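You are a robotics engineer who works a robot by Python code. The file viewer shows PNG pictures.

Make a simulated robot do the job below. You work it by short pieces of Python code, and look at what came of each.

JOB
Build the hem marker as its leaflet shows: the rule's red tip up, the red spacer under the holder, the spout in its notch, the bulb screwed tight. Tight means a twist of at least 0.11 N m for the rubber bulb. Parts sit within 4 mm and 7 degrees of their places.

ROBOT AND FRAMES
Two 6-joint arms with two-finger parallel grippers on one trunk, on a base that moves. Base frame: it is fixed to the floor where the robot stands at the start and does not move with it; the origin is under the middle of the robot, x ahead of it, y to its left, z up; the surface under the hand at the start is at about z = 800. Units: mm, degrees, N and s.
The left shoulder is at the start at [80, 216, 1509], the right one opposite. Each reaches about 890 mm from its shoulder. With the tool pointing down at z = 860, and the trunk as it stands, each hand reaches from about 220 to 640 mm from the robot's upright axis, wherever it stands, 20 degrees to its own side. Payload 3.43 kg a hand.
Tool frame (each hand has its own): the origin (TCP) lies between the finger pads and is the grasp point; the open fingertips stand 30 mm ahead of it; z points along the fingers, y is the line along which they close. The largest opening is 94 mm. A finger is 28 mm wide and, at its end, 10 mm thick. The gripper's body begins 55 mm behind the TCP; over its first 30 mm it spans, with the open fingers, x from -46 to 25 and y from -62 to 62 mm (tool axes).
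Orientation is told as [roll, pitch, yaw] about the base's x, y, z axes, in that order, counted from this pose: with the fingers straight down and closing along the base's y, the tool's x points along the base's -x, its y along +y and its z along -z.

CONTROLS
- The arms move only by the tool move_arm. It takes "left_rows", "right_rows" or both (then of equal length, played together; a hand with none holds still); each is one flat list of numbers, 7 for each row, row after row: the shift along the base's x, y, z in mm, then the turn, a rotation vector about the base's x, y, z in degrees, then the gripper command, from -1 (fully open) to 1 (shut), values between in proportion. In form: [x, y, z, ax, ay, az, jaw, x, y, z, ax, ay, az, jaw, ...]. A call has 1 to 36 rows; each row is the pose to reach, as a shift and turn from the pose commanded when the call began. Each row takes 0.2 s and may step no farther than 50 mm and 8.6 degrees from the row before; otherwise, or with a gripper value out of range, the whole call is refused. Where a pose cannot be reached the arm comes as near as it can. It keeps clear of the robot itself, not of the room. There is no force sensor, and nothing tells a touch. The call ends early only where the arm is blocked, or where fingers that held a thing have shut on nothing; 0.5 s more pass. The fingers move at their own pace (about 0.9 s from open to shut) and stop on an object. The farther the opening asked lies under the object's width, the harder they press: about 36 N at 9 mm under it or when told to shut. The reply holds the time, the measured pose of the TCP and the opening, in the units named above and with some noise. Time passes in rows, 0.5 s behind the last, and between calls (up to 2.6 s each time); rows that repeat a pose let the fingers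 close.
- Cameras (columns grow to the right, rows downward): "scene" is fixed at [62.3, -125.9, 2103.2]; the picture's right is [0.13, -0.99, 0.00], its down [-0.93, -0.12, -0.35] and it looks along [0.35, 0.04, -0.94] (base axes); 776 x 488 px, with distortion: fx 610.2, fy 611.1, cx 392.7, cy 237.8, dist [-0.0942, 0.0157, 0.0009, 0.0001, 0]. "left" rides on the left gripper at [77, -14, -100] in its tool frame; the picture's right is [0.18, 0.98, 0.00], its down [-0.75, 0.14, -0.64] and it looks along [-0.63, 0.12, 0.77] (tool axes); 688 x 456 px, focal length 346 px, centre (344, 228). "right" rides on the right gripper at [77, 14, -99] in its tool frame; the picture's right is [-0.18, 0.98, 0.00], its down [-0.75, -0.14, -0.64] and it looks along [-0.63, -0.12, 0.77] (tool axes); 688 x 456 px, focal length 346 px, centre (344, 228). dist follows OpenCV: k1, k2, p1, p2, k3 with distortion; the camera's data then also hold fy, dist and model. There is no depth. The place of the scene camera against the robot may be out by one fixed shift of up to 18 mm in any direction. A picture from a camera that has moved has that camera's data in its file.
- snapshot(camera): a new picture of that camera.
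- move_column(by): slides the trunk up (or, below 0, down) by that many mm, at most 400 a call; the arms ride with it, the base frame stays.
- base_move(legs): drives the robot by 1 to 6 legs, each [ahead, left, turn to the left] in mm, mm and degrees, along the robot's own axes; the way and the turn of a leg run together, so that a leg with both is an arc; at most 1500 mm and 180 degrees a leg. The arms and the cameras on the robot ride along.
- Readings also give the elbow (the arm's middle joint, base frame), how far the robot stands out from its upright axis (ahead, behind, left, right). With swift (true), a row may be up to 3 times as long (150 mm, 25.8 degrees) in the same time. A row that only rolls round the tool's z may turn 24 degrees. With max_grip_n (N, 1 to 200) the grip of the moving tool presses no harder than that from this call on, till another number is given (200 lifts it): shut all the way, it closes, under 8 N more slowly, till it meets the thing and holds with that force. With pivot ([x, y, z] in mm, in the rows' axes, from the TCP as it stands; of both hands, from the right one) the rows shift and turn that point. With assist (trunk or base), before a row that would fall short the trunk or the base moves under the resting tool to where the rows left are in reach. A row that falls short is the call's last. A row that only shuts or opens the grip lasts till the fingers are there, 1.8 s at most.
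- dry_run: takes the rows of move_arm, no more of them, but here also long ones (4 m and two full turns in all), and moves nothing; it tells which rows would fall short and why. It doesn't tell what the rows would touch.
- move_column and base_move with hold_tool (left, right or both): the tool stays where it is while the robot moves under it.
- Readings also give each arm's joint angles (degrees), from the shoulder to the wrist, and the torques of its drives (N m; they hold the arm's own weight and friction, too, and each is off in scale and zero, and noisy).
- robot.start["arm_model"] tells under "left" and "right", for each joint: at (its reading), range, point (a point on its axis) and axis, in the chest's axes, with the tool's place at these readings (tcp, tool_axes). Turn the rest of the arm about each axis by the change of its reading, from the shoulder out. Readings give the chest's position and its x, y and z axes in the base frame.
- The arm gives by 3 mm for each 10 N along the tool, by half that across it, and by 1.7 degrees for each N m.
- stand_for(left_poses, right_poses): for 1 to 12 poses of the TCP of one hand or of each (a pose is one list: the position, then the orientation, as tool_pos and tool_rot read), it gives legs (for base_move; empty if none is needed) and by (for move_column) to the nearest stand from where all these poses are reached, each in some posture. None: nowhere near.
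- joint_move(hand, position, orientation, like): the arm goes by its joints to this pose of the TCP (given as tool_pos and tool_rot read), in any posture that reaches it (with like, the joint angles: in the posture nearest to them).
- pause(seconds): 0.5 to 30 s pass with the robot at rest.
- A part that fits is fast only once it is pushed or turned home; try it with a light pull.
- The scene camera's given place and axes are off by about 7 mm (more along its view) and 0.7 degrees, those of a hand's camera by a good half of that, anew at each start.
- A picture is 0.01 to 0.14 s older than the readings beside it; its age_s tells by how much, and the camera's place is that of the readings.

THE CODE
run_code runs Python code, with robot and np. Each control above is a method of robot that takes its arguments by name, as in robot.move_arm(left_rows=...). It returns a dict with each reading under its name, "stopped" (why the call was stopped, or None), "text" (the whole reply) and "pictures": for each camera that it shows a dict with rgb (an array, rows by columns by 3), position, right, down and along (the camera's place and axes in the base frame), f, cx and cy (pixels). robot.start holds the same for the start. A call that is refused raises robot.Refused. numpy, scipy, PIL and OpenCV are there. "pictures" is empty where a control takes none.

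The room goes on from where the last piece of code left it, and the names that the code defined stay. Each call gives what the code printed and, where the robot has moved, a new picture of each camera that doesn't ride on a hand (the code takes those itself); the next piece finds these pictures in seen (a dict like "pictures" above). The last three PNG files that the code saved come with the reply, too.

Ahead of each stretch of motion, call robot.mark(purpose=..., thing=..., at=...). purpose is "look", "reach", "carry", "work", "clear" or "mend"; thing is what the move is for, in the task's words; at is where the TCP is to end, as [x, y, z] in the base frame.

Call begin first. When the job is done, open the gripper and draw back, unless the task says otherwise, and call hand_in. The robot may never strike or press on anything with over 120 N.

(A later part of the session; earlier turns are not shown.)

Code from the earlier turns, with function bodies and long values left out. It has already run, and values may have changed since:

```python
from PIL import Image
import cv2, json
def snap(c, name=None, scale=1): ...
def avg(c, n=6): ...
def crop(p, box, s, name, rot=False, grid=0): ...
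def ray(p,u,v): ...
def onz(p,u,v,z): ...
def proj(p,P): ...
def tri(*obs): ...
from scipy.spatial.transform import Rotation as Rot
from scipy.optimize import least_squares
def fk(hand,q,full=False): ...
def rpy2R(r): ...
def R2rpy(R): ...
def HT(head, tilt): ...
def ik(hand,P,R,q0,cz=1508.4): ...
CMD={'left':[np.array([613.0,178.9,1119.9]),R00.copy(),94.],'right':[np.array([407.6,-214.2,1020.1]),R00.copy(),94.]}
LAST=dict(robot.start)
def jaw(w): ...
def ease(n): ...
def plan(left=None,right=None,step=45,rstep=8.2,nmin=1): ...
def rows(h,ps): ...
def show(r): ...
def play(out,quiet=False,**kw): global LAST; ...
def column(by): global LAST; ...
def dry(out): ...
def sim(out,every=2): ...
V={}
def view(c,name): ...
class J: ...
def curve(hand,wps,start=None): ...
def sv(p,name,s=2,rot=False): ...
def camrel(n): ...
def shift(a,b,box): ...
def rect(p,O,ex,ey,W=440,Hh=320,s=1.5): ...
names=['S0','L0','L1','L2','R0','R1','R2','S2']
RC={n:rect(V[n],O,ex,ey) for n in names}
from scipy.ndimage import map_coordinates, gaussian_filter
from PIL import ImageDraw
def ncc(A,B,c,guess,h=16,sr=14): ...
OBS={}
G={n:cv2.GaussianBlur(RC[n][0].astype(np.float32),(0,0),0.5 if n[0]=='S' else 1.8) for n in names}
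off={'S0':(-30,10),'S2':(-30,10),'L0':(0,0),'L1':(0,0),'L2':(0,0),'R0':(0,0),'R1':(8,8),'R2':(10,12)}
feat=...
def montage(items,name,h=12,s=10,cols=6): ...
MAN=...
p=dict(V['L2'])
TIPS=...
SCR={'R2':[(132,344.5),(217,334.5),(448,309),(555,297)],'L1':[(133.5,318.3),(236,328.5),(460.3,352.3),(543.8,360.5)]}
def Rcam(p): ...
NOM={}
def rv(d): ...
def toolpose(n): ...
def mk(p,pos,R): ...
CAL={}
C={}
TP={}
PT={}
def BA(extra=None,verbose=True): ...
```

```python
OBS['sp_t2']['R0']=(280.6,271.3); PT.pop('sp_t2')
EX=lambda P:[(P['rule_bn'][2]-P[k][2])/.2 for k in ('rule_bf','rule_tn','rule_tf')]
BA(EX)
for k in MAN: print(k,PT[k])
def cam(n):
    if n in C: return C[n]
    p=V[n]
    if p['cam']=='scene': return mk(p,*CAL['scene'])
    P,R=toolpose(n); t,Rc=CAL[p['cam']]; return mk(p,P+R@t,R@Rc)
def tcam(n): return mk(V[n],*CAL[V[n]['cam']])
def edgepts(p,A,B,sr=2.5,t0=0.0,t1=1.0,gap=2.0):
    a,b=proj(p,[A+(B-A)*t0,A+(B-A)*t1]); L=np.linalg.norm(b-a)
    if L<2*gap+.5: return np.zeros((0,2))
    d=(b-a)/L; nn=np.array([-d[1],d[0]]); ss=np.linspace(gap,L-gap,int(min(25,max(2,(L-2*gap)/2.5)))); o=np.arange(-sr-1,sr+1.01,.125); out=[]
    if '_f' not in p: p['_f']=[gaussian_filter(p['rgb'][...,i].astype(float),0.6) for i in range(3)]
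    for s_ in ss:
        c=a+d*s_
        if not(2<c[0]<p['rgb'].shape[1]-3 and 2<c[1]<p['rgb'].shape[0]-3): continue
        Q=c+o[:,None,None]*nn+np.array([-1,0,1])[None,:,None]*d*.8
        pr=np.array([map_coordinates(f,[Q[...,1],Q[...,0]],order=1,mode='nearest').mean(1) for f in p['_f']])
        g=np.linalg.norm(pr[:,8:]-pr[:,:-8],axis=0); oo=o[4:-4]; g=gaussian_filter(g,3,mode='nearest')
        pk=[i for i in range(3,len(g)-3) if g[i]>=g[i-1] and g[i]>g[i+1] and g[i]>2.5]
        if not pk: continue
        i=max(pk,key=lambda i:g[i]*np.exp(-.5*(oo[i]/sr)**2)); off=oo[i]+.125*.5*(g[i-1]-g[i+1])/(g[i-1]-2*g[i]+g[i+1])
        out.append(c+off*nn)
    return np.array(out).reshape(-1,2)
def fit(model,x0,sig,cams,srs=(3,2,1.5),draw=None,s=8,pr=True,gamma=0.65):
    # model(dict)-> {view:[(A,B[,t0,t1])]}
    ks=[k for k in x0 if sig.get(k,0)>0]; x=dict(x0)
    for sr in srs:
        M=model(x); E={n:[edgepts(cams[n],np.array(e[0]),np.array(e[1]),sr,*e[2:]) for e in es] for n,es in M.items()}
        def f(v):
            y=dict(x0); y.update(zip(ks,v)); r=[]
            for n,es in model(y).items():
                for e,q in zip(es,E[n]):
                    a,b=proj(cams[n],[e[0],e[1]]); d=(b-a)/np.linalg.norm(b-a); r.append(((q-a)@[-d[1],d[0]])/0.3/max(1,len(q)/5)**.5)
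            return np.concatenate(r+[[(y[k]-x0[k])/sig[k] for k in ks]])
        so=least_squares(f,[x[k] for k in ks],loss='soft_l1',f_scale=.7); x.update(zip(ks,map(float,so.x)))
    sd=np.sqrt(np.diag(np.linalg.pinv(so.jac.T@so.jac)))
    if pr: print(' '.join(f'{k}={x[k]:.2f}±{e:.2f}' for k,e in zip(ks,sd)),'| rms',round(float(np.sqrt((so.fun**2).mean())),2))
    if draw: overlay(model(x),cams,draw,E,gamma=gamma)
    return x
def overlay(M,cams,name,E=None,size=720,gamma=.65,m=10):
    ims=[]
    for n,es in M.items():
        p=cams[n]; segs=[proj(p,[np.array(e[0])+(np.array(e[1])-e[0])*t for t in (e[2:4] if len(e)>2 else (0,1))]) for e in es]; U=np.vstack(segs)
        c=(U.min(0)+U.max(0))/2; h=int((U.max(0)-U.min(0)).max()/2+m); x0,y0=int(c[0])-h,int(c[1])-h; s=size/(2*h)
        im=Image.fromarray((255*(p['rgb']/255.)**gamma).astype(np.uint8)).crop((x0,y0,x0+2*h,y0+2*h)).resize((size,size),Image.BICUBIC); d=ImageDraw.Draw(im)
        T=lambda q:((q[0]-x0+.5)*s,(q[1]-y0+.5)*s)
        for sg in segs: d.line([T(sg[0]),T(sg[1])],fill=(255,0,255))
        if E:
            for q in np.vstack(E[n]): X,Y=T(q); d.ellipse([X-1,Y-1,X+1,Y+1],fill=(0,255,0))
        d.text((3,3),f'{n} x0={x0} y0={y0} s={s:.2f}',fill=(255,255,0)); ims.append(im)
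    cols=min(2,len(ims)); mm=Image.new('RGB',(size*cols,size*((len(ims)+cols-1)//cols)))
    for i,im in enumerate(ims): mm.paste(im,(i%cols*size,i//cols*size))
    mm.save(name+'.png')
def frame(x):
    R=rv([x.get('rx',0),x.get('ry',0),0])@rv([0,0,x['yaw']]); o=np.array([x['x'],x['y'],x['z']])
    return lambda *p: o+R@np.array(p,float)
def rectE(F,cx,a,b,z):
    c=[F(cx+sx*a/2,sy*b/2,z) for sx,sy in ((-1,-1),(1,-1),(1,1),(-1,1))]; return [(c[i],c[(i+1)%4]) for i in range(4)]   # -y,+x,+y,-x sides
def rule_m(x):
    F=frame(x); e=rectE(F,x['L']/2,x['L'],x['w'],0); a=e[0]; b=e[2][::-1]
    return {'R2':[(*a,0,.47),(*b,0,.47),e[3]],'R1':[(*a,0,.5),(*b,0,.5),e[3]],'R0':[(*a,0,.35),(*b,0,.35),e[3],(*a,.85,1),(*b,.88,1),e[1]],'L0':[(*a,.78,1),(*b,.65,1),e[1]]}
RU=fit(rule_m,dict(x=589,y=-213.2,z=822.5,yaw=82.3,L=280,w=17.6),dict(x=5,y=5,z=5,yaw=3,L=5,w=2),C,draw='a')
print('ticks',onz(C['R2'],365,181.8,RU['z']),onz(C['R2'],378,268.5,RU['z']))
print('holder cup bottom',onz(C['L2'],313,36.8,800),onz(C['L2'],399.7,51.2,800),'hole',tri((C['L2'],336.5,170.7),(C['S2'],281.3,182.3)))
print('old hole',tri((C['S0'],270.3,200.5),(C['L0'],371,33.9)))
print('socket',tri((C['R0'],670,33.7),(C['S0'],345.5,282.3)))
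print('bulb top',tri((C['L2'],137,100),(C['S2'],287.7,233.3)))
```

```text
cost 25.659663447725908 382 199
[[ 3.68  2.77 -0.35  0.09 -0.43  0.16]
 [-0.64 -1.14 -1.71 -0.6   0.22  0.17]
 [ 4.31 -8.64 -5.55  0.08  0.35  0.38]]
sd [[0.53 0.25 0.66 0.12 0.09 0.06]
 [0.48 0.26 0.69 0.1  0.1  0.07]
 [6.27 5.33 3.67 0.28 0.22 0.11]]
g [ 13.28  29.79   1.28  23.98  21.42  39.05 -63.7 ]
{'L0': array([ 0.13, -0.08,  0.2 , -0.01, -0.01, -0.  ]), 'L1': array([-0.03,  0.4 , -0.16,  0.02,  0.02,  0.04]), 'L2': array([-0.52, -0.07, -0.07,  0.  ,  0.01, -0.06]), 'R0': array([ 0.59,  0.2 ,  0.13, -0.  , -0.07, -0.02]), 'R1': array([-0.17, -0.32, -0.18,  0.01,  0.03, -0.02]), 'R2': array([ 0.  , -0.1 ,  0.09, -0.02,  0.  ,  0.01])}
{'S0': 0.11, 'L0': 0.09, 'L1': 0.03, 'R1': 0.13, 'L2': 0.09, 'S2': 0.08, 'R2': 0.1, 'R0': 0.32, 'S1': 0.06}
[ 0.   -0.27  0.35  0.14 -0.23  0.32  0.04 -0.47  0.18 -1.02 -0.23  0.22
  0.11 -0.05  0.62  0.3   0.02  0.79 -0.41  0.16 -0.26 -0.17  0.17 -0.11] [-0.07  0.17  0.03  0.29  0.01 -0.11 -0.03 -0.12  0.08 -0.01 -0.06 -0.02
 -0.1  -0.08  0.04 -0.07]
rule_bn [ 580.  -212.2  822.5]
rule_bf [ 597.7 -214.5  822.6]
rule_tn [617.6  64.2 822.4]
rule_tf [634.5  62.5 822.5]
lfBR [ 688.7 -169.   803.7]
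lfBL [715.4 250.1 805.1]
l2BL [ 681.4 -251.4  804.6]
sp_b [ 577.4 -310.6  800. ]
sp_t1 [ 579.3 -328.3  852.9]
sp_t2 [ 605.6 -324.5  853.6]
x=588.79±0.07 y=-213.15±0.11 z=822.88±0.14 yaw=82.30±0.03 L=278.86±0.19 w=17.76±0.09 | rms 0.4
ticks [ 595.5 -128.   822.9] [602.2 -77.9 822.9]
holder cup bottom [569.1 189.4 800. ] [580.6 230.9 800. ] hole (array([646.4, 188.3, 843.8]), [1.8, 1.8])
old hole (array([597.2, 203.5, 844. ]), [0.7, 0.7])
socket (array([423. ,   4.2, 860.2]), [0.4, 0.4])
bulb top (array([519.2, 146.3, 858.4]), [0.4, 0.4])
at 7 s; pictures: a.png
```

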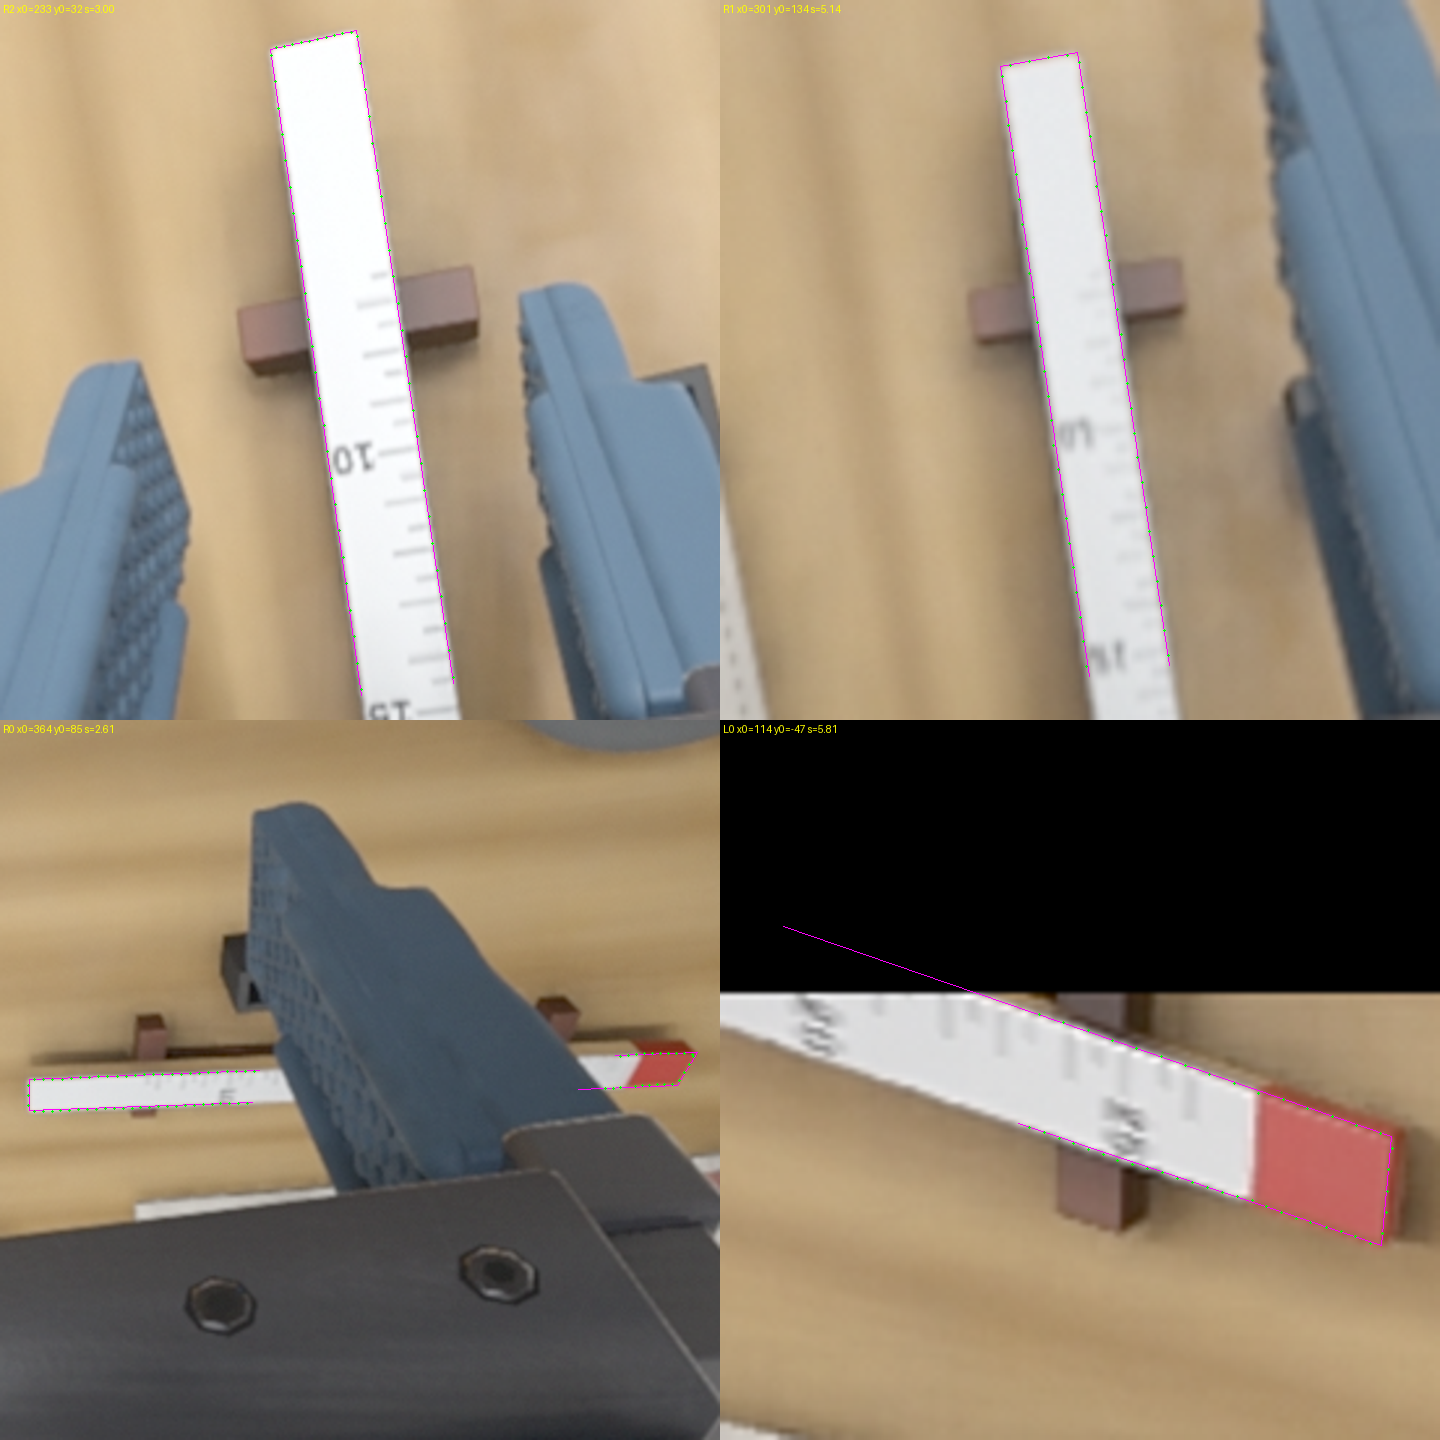

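```python
def holder_edges(x,F):
    top=rectE(F,0,x['a'],x['b'],x['h']); hole=rectE(F,0,x['ha'],x['hb'],x['h']); cup=rectE(F,-x['d'],x['c'],x['c'],x['ch']); cin=rectE(F,-x['d'],x['ci'],x['ci'],x['ch']); cb=rectE(F,-x['d'],x['c'],x['c'],0)
    return top,hole,cup,cin,cb
def holder_m(x):
    F=frame(x); top,hole,cup,cin,cb=holder_edges(x,F); X=-x['d']-x['c']/2
    L2=top+hole+cup[:3]+cin[:3]+[cb[3],(*cup[3],0,.3),(*cup[3],.7,1)]+[(F(X,s*x['c']/2,0),F(X,s*x['c']/2,x['ch'])) for s in (-1,1)]+[(F(-x['a']/2,s*x['b']/2,22),F(-x['a']/2,s*x['b']/2,x['h'])) for s in (-1,1)]
    S2=hole+top[1:3]+cup[1:3]
    F=frame(dict(x=x['x0'],y=x['y0'],z=x['z'],yaw=x['yaw0'])); top,hole,cup,cin,cb=holder_edges(x,F)
    return {'L2':L2,'S2':S2,'L0':top+hole,'S0':hole+top[1:3]+cup[1:3]+[cb[3],cb[0]]}
h0=dict(x=646.4,y=187.5,z=800,yaw=-16,a=28.6,b=21,h=44,ha=18.6,hb=11,d=55,c=44,ci=39,ch=24,x0=597.2,y0=203.5,yaw0=-17)
def ptsfit(v):
    y=dict(h0); y.update(zip(['x','y','yaw','d','c','ch','h','a','b'],v)); F=frame(y); X=-y['d']-y['c']/2; c=y['c']/2
    P=[F(X,-c,0),F(X,c,0),F(X,-c,y['ch']),F(X,c,y['ch']),F(X+2*c,-c,y['ch']),F(X+2*c,c,y['ch']),F(-y['a']/2,-y['b']/2,y['h']),F(-y['a']/2,y['b']/2,y['h']),F(y['a']/2,-y['b']/2,y['h']),F(y['a']/2,y['b']/2,y['h'])]
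    U=[(313,36.8),(399.7,51.2),(306,86),(394,99.7),(308,121.7),(379,132.4),(322,162.7),(353,166.7),(321.5,173.6),(349,177.3)]
    return np.r_[(proj(C['L2'],P)-U).ravel(),proj(C['S2'],F(0,0,y['h']))[0]-(281.3,182.3)]
s=least_squares(ptsfit,[h0[k] for k in ['x','y','yaw','d','c','ch','h','a','b']]); print(s.x,s.fun)
h0.update(zip(['x','y','yaw','d','c','ch','h','a','b'],s.x)); h0['ci']=h0['c']-5
HO=fit(holder_m,h0,{**{k:3 for k in h0},'z':.5},C,draw='a',srs=(2,1.5,1.2))
def spacer_m(x):
    F=frame(x); top=rectE(F,0,x['a'],x['b'],x['h']); hole=rectE(F,0,x['ha'],x['hb'],x['h']); bot=rectE(F,0,x['a'],x['b'],0)
    v=lambda i:(bot[i][0],top[i][0])
    return {'R0':top+hole+[bot[2],bot[3],v(0),v(2)],'R1':top+hole+[bot[2],v(2),v(3)],'S1':top[:2]+hole+[bot[3],v(0),v(2)]}
s0=dict(x=591.5,y=-317.5,z=800,yaw=8,a=26.5,b=18,h=53,ha=18.8,hb=10.6)
SP=fit(spacer_m,s0,{**{k:3 for k in s0},'z':.5},C,draw='b',srs=(2,1.5,1.2))
def sock_m(x):
    F=frame(x); top=rectE(F,0,x['a'],x['b'],0); hole=rectE(F,0,x['ha'],x['hb'],0); bot=rectE(F,0,x['a'],x['b'],-x['h'])
    return {'S0':hole+[top[3],bot[3]],'S1':hole+top+[bot[3]],'R0':[top[0],top[1],bot[0],(bot[1][0],top[1][0])],'R1':[(*hole[0],0,.7),(*hole[3],.3,1),top[0],(*top[3],.2,1)]}
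k0=dict(x=410.5,y=20.5,z=860,yaw=0,a=25,b=33,ha=10.4,hb=18.4,h=50)
SO=fit(sock_m,k0,{k:3 for k in k0},C,draw='c',srs=(2,1.5,1.2))
print('rule thickness', [ (t,proj(C['R0'],frame(RU)(RU['L'],RU['w']/2,-t))) for t in (8,9,10,11)])
```

```text
[647.2 189.8 -15.7  53.6  43.2  25.3  44.2  29.2  20.4] [-0.1 -0.2  0.1  0.1 -0.1  0.   0.2  0.4 -0.  -0.3 -0.6 -0.3  0.2 -0.2
  0.2  0.2  0.  -0.2 -0.1  0.  -1.2 -0.9]
x=646.85±0.35 y=189.67±0.10 z=801.63±0.30 yaw=-15.73±0.06 a=28.81±0.16 b=20.81±0.11 h=42.97±0.28 ha=18.95±0.23 hb=10.87±0.15 d=56.20±0.46 c=42.58±0.13 ci=37.20±0.16 ch=25.13±0.11 x0=597.01±0.07 y0=203.99±0.07 yaw0=-17.58±0.33 | rms 0.79
x=591.30±0.11 y=-317.17±0.10 z=800.06±0.30 yaw=7.54±0.51 a=27.03±0.19 b=18.63±0.18 h=53.62±0.30 ha=18.53±0.40 hb=10.32±0.23 | rms 0.87
x=411.50±0.15 y=20.41±0.20 z=861.13±0.35 yaw=-4.76±0.71 a=24.69±0.28 b=33.31±0.49 ha=11.08±0.54 hb=18.08±0.46 h=51.51±0.37 | rms 1.0
rule thickness [(8, array([[626.3, 207.5]])), (9, array([[625.7, 207. ]])), (10, array([[625.2, 206.5]])), (11, array([[624.6, 205.9]]))]
at 7 s; pictures: a.png, b.png, c.png
```

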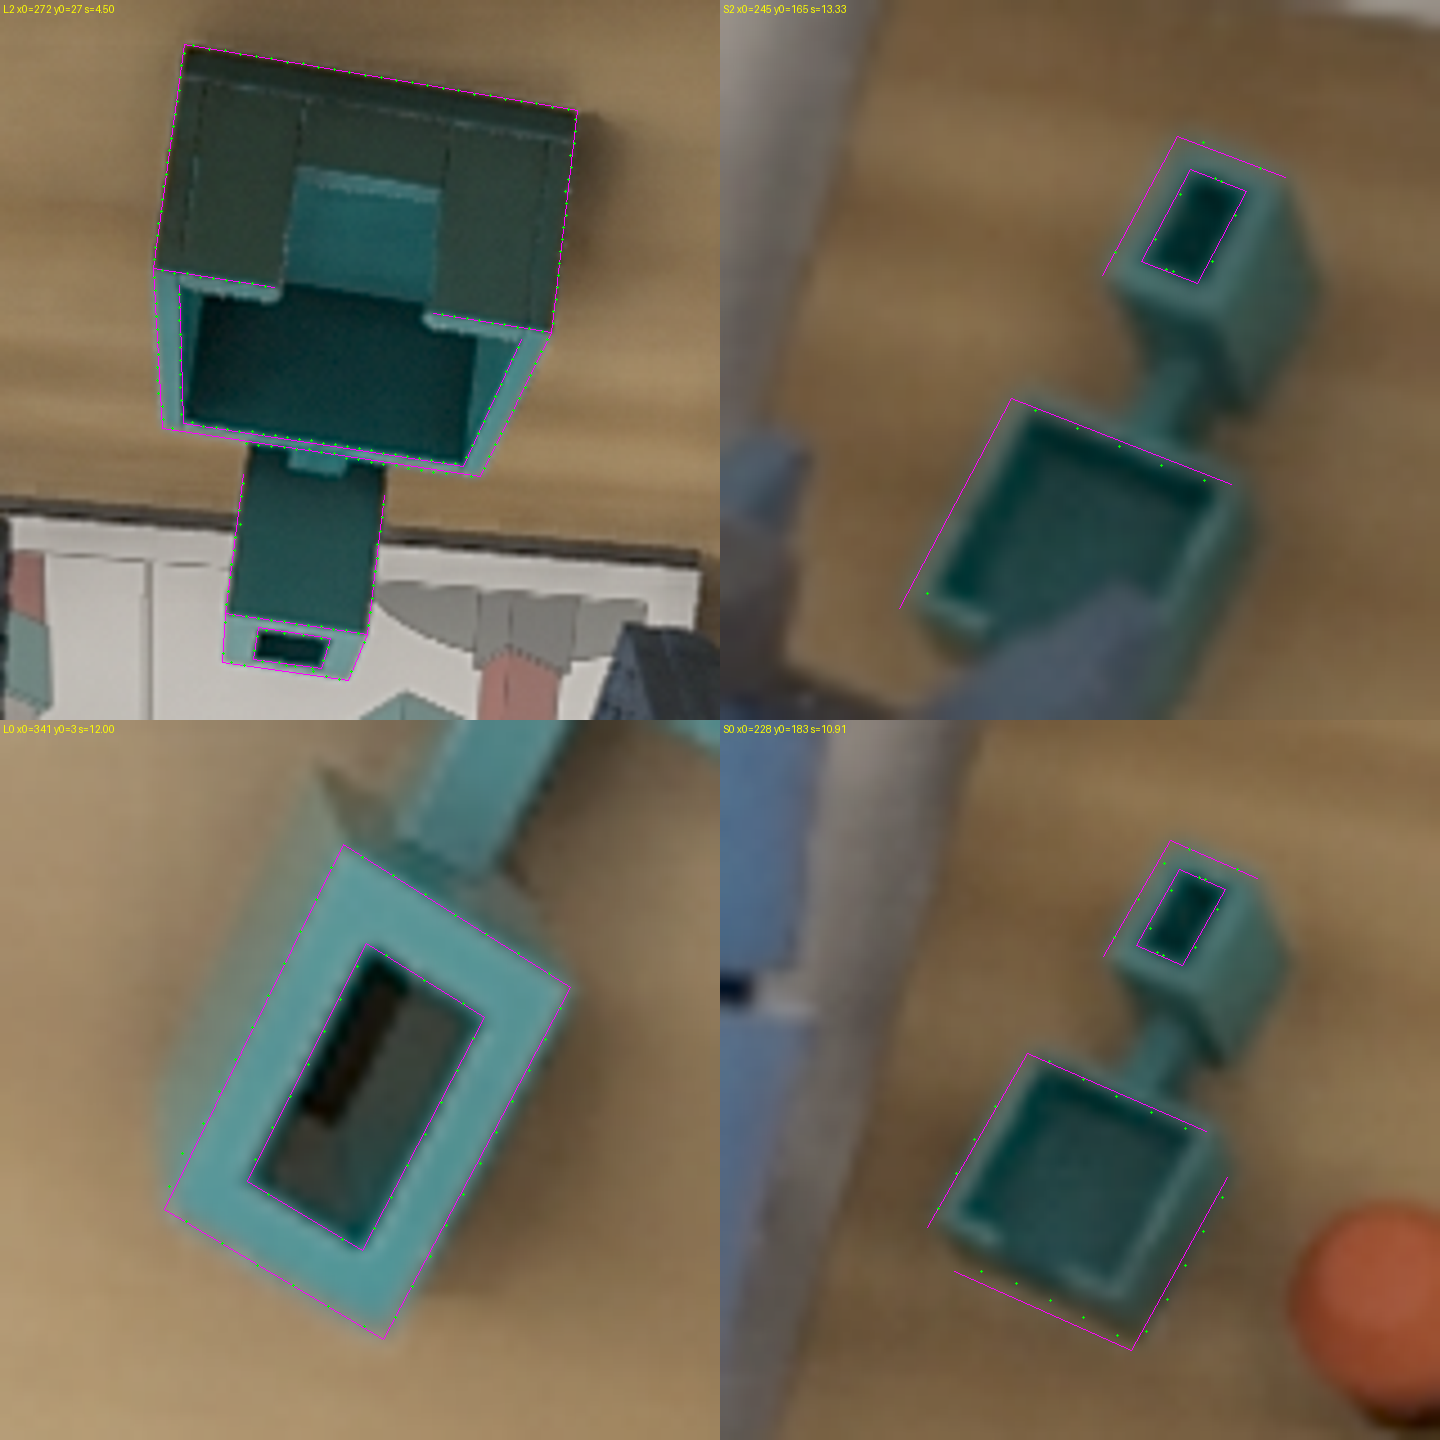

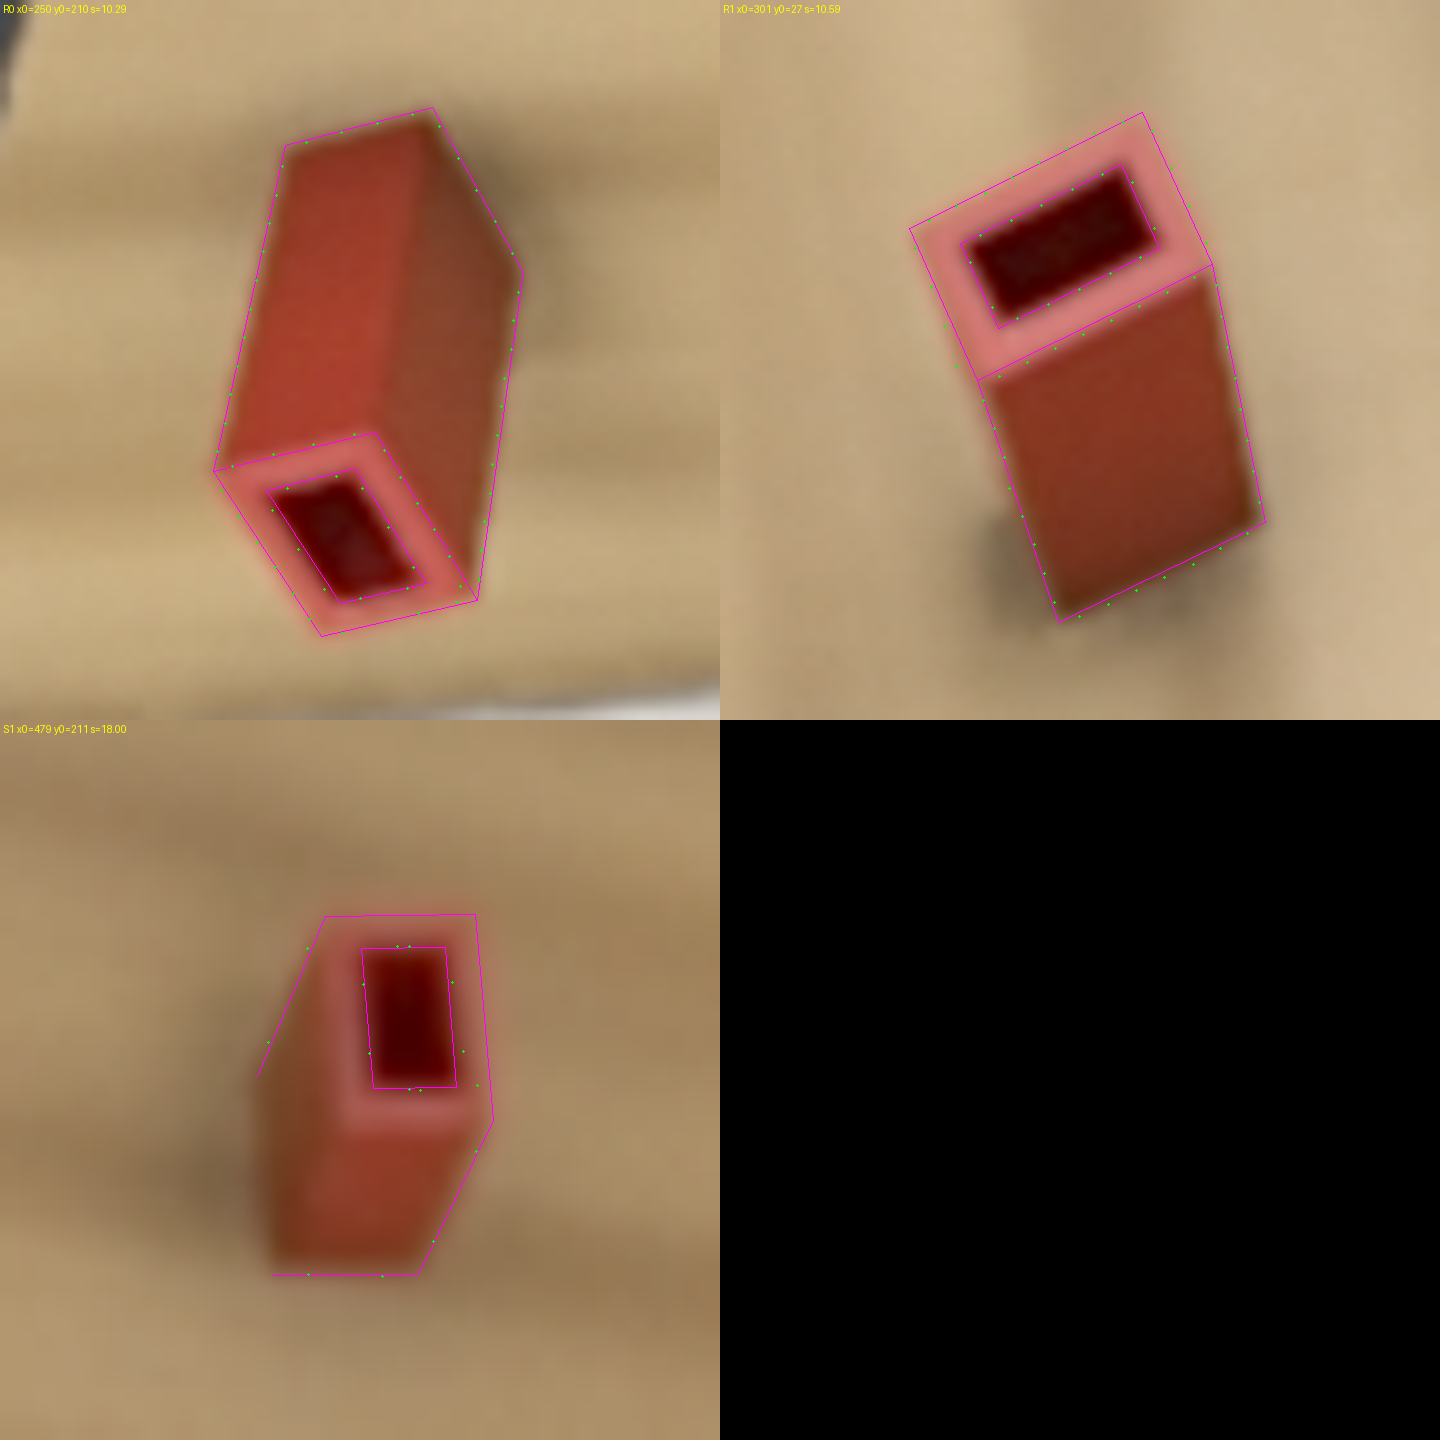

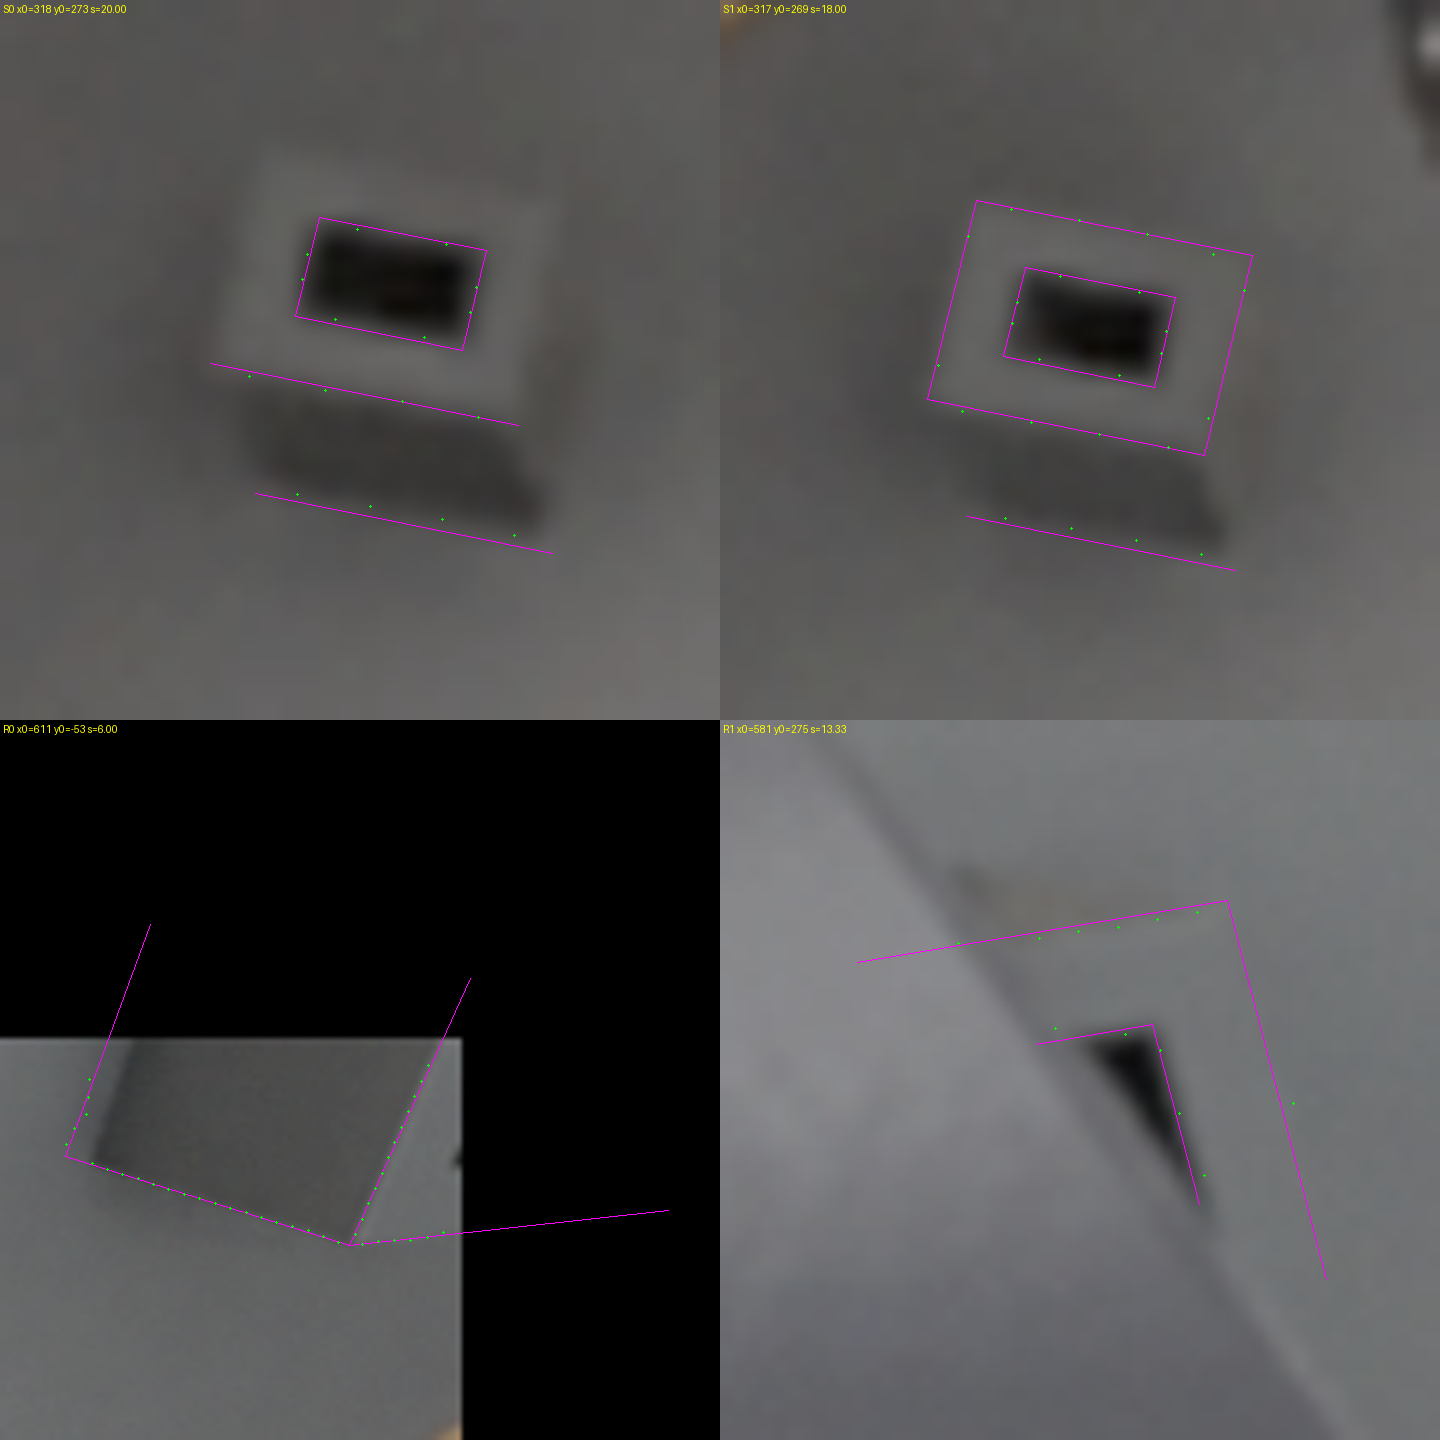

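```python
h1=dict(HO,d=54,z=800.3,h=44,c=43.1,ci=37.8,ch=25.3)
HO=fit(holder_m,h1,{**{k:3 for k in h1},'z':.3},C,srs=(1.2,1.0))
SO=fit(sock_m,dict(SO,h=46),{k:3 for k in k0},C,srs=(2,1.5,1.2))
F=frame(RU); u=F(1,0,0)-F(0,0,0)
print('rest', [round((onz(C['R2'],*q,813)-F(0,0,0))@u,1) for q in [(312,134.5),(314,152),(390,120),(392,137.5)]])
print('black', onz(C['R2'],468,153,828), tri((C['R2'],468,153),(C['S2'],412,243.5)))
Rg=HT(RU['yaw'],-50); Pg=F(69,0,-4.8)-25*Rg[:,2]
for dz in (0,-20,-40): print(dz,Pg,ik('right',Pg,Rg,LAST['right_joint angles'],1308.5+dz))
tc=tcam('R2')
for nm,P in [('foot',F(0,0,0)),('foot l',F(0,9,0)),('foot r',F(0,-9,0)),('sock near',F(-4,16,7.5)),('sock near',F(-4,-16,7.5)),('sock far',F(-4,0,-17))]: print(nm,proj(tc,Rg.T@(P-Pg)))
Rh=HT(HO['yaw'],47); Ph=frame(HO)(0,0,30)-18*Rh[:,2]; print(Ph,ik('left',Ph,Rh,LAST['left_joint angles'],1308.5))
print(TP['R2'][0],TP['L2'][0])
```

```text
x=647.23±0.31 y=189.58±0.09 z=799.44±0.25 yaw=-15.83±0.06 a=28.83±0.16 b=20.85±0.11 h=45.08±0.23 ha=18.95±0.23 hb=10.88±0.15 d=52.80±0.35 c=43.52±0.12 ci=37.99±0.15 ch=25.64±0.10 x0=597.01±0.07 y0=204.00±0.07 yaw0=-17.87±0.27 | rms 0.53
x=411.39±0.12 y=20.47±0.19 z=860.95±0.32 yaw=-4.42±0.59 a=24.88±0.24 b=33.15±0.45 ha=11.18±0.51 hb=18.06±0.45 h=47.01±0.23 | rms 0.69
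rest [np.float64(48.1), np.float64(59.4), np.float64(48.0), np.float64(59.0)]
black [ 537.2 -125.5  828. ] (array([ 538. , -125.4,  830.3]), [0.3, 0.3])
0 [ 600.6 -125.8  834.2] (array([-24.4,  54.2,   0. ,  12.5, -40.8, -96.6, -51.5]), np.float64(1.4256139440670133))
-20 [ 600.6 -125.8  834.2] (array([ -24.4,   47.6,    0. ,   29.8,  -42.2, -104.9,  -58.7]), np.float64(1.9986085689889487e-11))
-40 [ 600.6 -125.8  834.2] (array([ -24.4,   45.2,    0. ,   38.2,  -43.4, -109.3,  -63. ]), np.float64(6.557614527686657e-12))
foot [[326.3  22.4]]
foot l [[346.4  18.1]]
foot r [[306.5  26.7]]
sock near [[359.3  -7.4]]
sock near [[285.4   9.2]]
sock far [[331.9  40.7]]
[634.6 193.2 841.7] (array([  2.6,   8.7,   0. ,  92.5,  16.1, -56.8, -21.8]), np.float64(3.983277342723628e-13))
[ 603.8 -103.9  896.5] [544.2 219.  892.5]
at 7 s; pictures: none, as the robot has not moved
```

```python
Rg=HT(RU['yaw'],-50); Pg=frame(RU)(67,0,-4.8)-24.5*Rg[:,2]
offR=TP['R2'][0]-CMD['right'][0]; offL=TP['L2'][0]-CMD['left'][0]
robot.mark(purpose='reach',thing='rule (right hand) and holder (left hand)',at=[float(v) for v in Pg.round()])
out=plan(left=[(Ph-offL+[0,0,31],Rh,46)],right=[(Pg-offR+[0,0,31],Rg,36)],step=30,nmin=5); dry(out)
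r=play(out)
view('left','L3'); view('right','R3')
def rule_top(x,n,t1=.4):
    F=frame(x); e=rectE(F,x['L']/2,x['L'],x['w'],0); return {n:[(*e[0],0,t1),(*e[2][::-1],0,t1),e[3]]}
x=fit(lambda x:rule_top(x,'R3'),RU,dict(x=3,y=3,yaw=1,w=1),{'R3':cam('R3')},draw='b',srs=(5,3,1.5))
def hol_L(x,n):
    return {n:holder_m(x)['L2']}
sv(V['L3'],'a')
x=fit(lambda x:hol_L(x,'L3'),HO,dict(x=3,y=3,z=3,yaw=1),{'L3':cam('L3')},draw='c',srs=(5,3,1.5))
```

```text
every row is in reach
t 9.0 stopped None chest [0.7, 0.2, 1308.6]
left [634.2 196.1 869.5] [-0.1, -46.9, -15.7] w 46.2 err [-1.2 -0.1 -0.7] [-0.   0.1  0.1] 
    q [3.0, 9.4, 0.0, 96.5, 15.5, -61.5, -20.6] tq [-0.47, 12.65, -0.4, 7.62, 0.19, 0.72, 0.17]
right [ 603.  -128.8  865.2] [-0.2, 49.9, 82.4] w 36.9 err [3.5 0.4 1.9] [ 0.1 -0.1  0.3] 
    q [-24.1, 46.0, 0.0, 35.1, -43.0, -107.2, -61.6] tq [0.25, 21.7, -0.3, 5.73, -0.79, -0.39, -0.05]
x=589.06±0.11 y=-213.34±0.08 yaw=82.33±0.09 w=17.61±0.10 | rms 0.24
x=645.53±0.09 y=189.98±0.04 z=800.75±0.04 yaw=-15.77±0.05 | rms 0.94
at 9 s; pictures: scene, b.png, a.png, c.png
```

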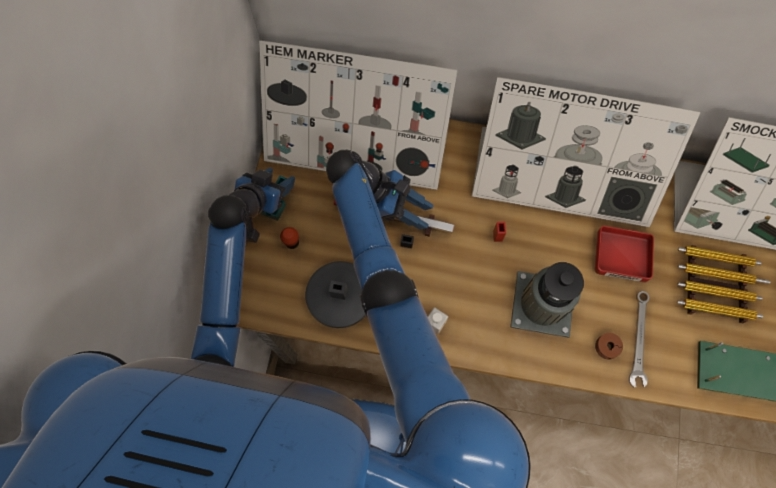

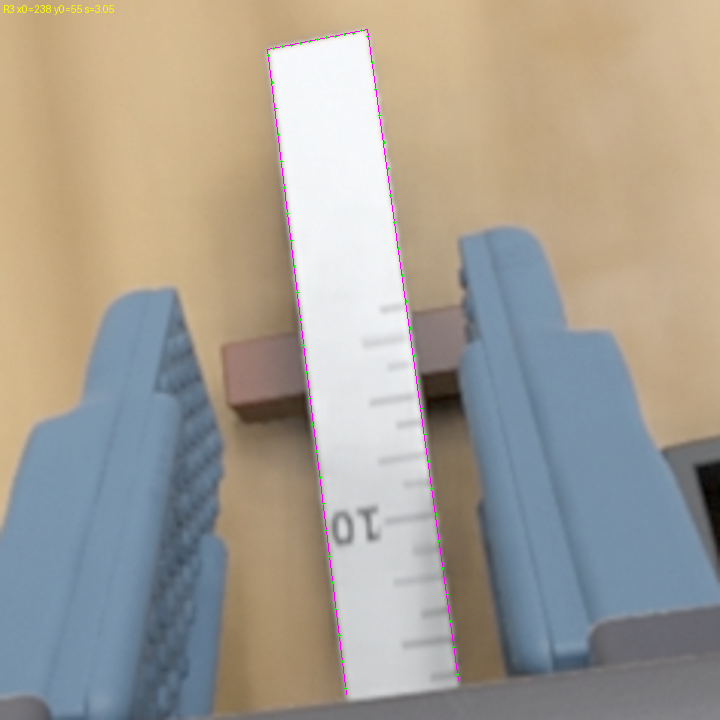

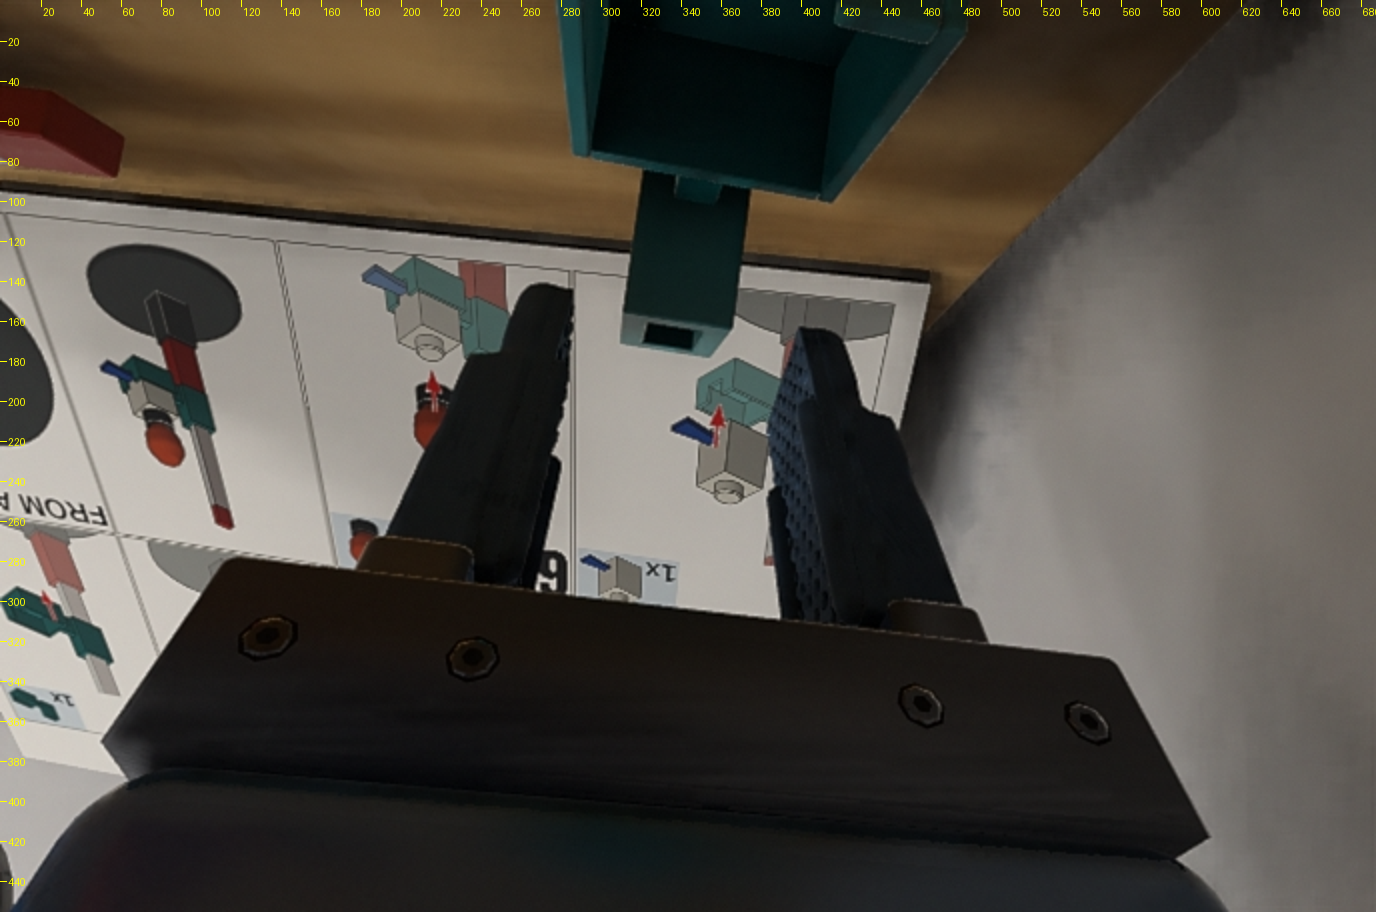

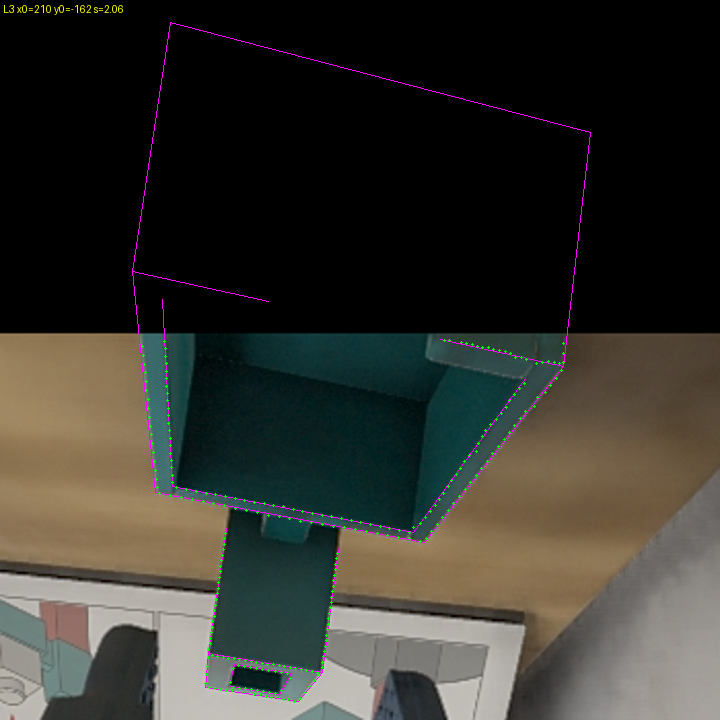

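```python
r=column(-27)
view('left','L4'); view('right','R4')
x=fit(lambda x:rule_top(x,'R4',.35),RU,dict(x=3,y=3,yaw=1,w=1),{'R4':cam('R4')},draw='b',srs=(5,3,1.5))
P,R=toolpose('R4'); print('G in tool',R.T@(frame(x)(67,0,-4.8)-P),P,Pg); RU4=x
sv(V['L4'],'a'); print(toolpose('L4')[0],Ph)
```

```text
t 10.0 stopped None chest [-1.0, -0.2, 1282.1]
left [634.8 196.6 841.2] [0.0, -46.9, -15.8] w 46.2 err [-0.6  0.4 -2. ] [0.  0.1 0. ] 
    q [3.0, 9.4, 0.0, 96.5, 15.5, -61.5, -20.6] tq [-0.54, 12.38, -0.37, 7.36, 0.25, 0.81, 0.14]
right [ 600.7 -128.5  837.3] [-0.1, 49.9, 82.3] w 36.9 err [1.2 0.7 1. ] [ 0.1 -0.1  0.1] 
    q [-24.1, 46.1, 0.0, 34.8, -43.0, -107.1, -61.5] tq [-0.12, 22.07, -0.1, 5.44, -0.68, -0.33, -0.01]
x=587.77±0.09 y=-212.79±0.07 yaw=82.26±0.09 w=17.41±0.09 | rms 0.32
G in tool [-3.1  1.6 26.9] [ 600.8 -128.2  837.8] [ 600.3 -128.2  833.8]
[634.6 196.  841.3] [634.6 193.2 841.7]
at 10 s; pictures: scene, b.png, a.png
```

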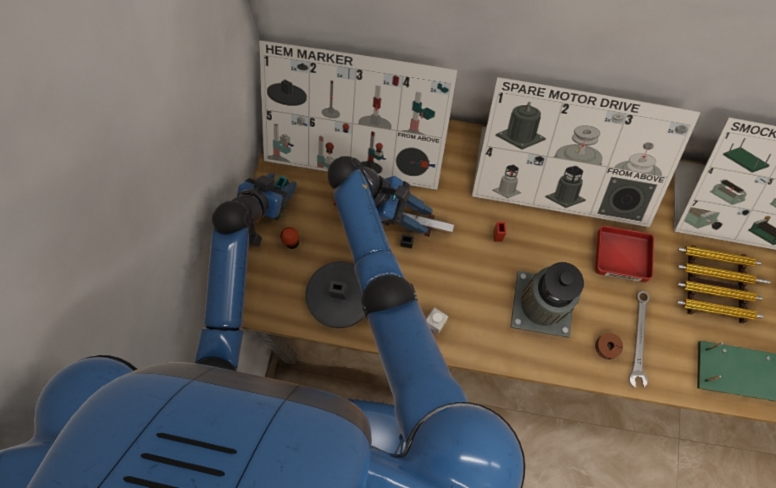

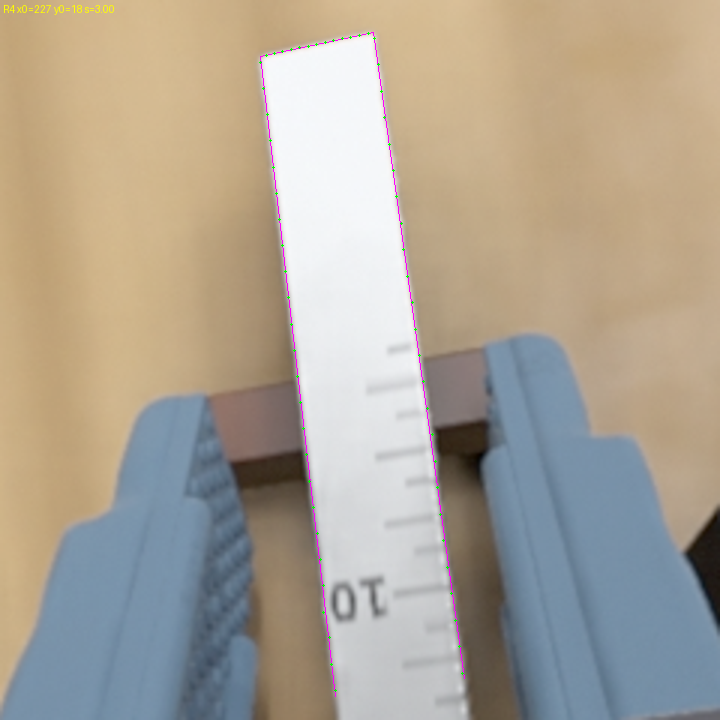

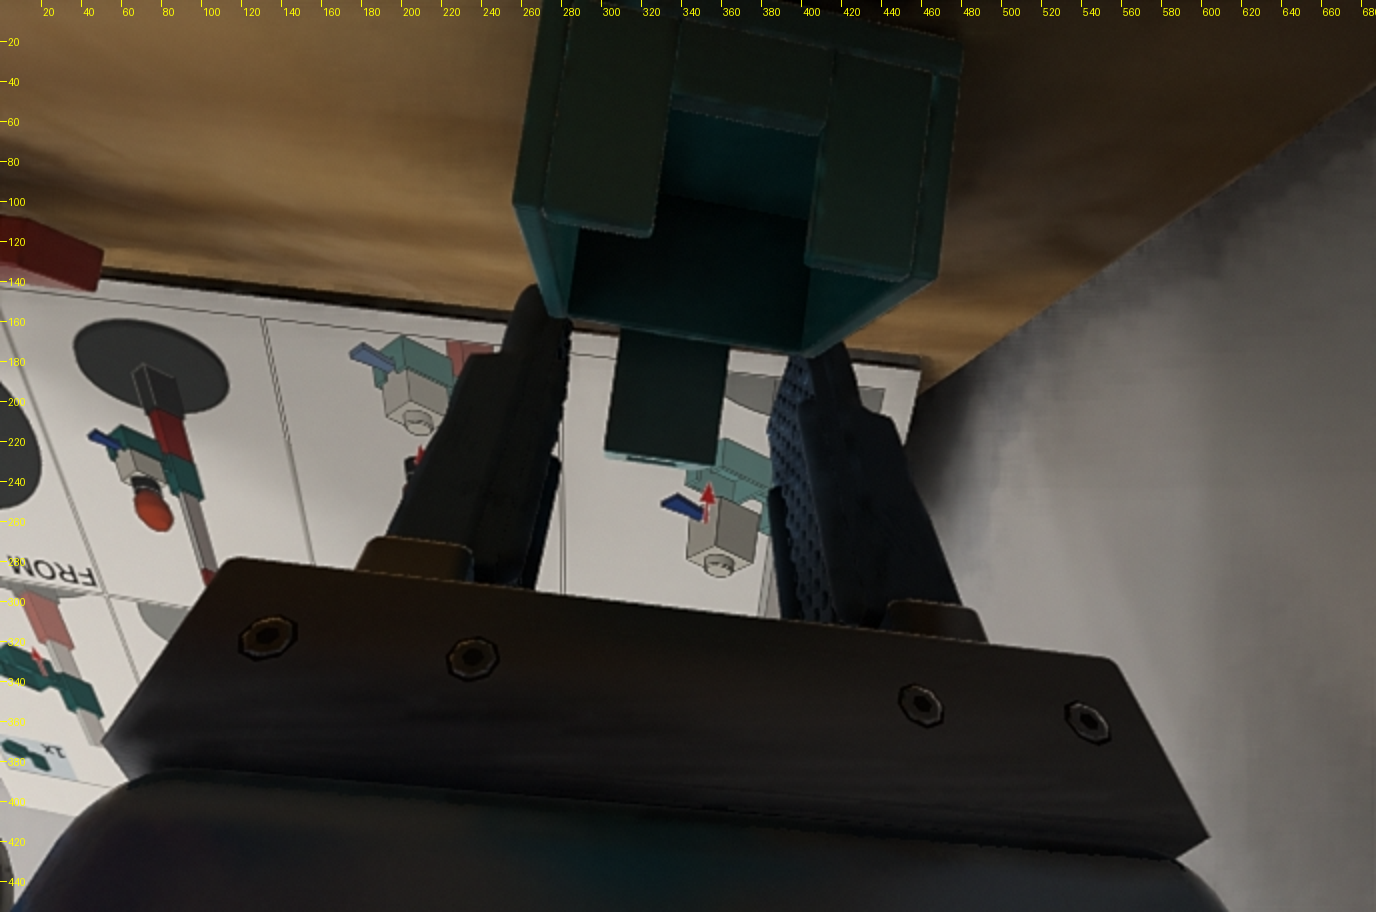

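```python
def rel(h,d=(0,0,0),rot=(0,0,0),w=None): return (CMD[h][0]+np.array(d,float),rv(rot)@CMD[h][1],CMD[h][2] if w is None else w)
dl=(-1.3,-2.6,0); dr=(-1.4,0.3,-3.5)
r=play({'left':[rel('left',dl,w=40),rel('left',dl,w=32),rel('left',dl,w=0)],'right':[rel('right',dr,w=33),rel('right',dr,w=29),rel('right',dr,w=0)]})
view('left','L5'); view('right','R5')
x=fit(lambda x:rule_top(x,'R5',.18),RU,dict(x=3,y=3,yaw=1,w=1),{'R5':cam('R5')},srs=(5,3,1.5))
P,R=toolpose('R5'); print('G in tool',R.T@(frame(x)(67,0,-4.8)-P),P,Pg); RU5=x
sv(V['L5'],'a'); sv(V['R5'],'b')
```

```text
t 11.7 stopped None chest [-0.6, -0.2, 1282.1]
left [634.1 193.4 841.3] [-0.1, -46.9, -15.6] w 21.1 err [-0.  -0.2 -1.9] [-0.   0.1  0.2] 
    q [2.7, 9.2, 0.0, 96.7, 15.3, -61.4, -20.3] tq [-0.04, 12.82, -0.47, 7.68, 0.08, 0.67, 0.19]
right [ 600.7 -127.7  832.5] [-0.1, 49.9, 82.3] w 21.7 err [ 2.6  1.2 -0.3] [ 0.1 -0.1  0.1] 
    q [-24.3, 46.2, 0.0, 33.6, -42.7, -106.4, -60.6] tq [-0.13, 21.1, -0.18, 5.73, -0.69, -0.47, -0.09]
x=588.72±0.09 y=-213.30±0.07 yaw=82.32±0.17 w=17.50±0.09 | rms 0.22
G in tool [ 1.1  0.  24.6] [ 600.3 -127.5  833.1] [ 600.3 -128.2  833.8]
at 12 s; pictures: scene, a.png, b.png
```

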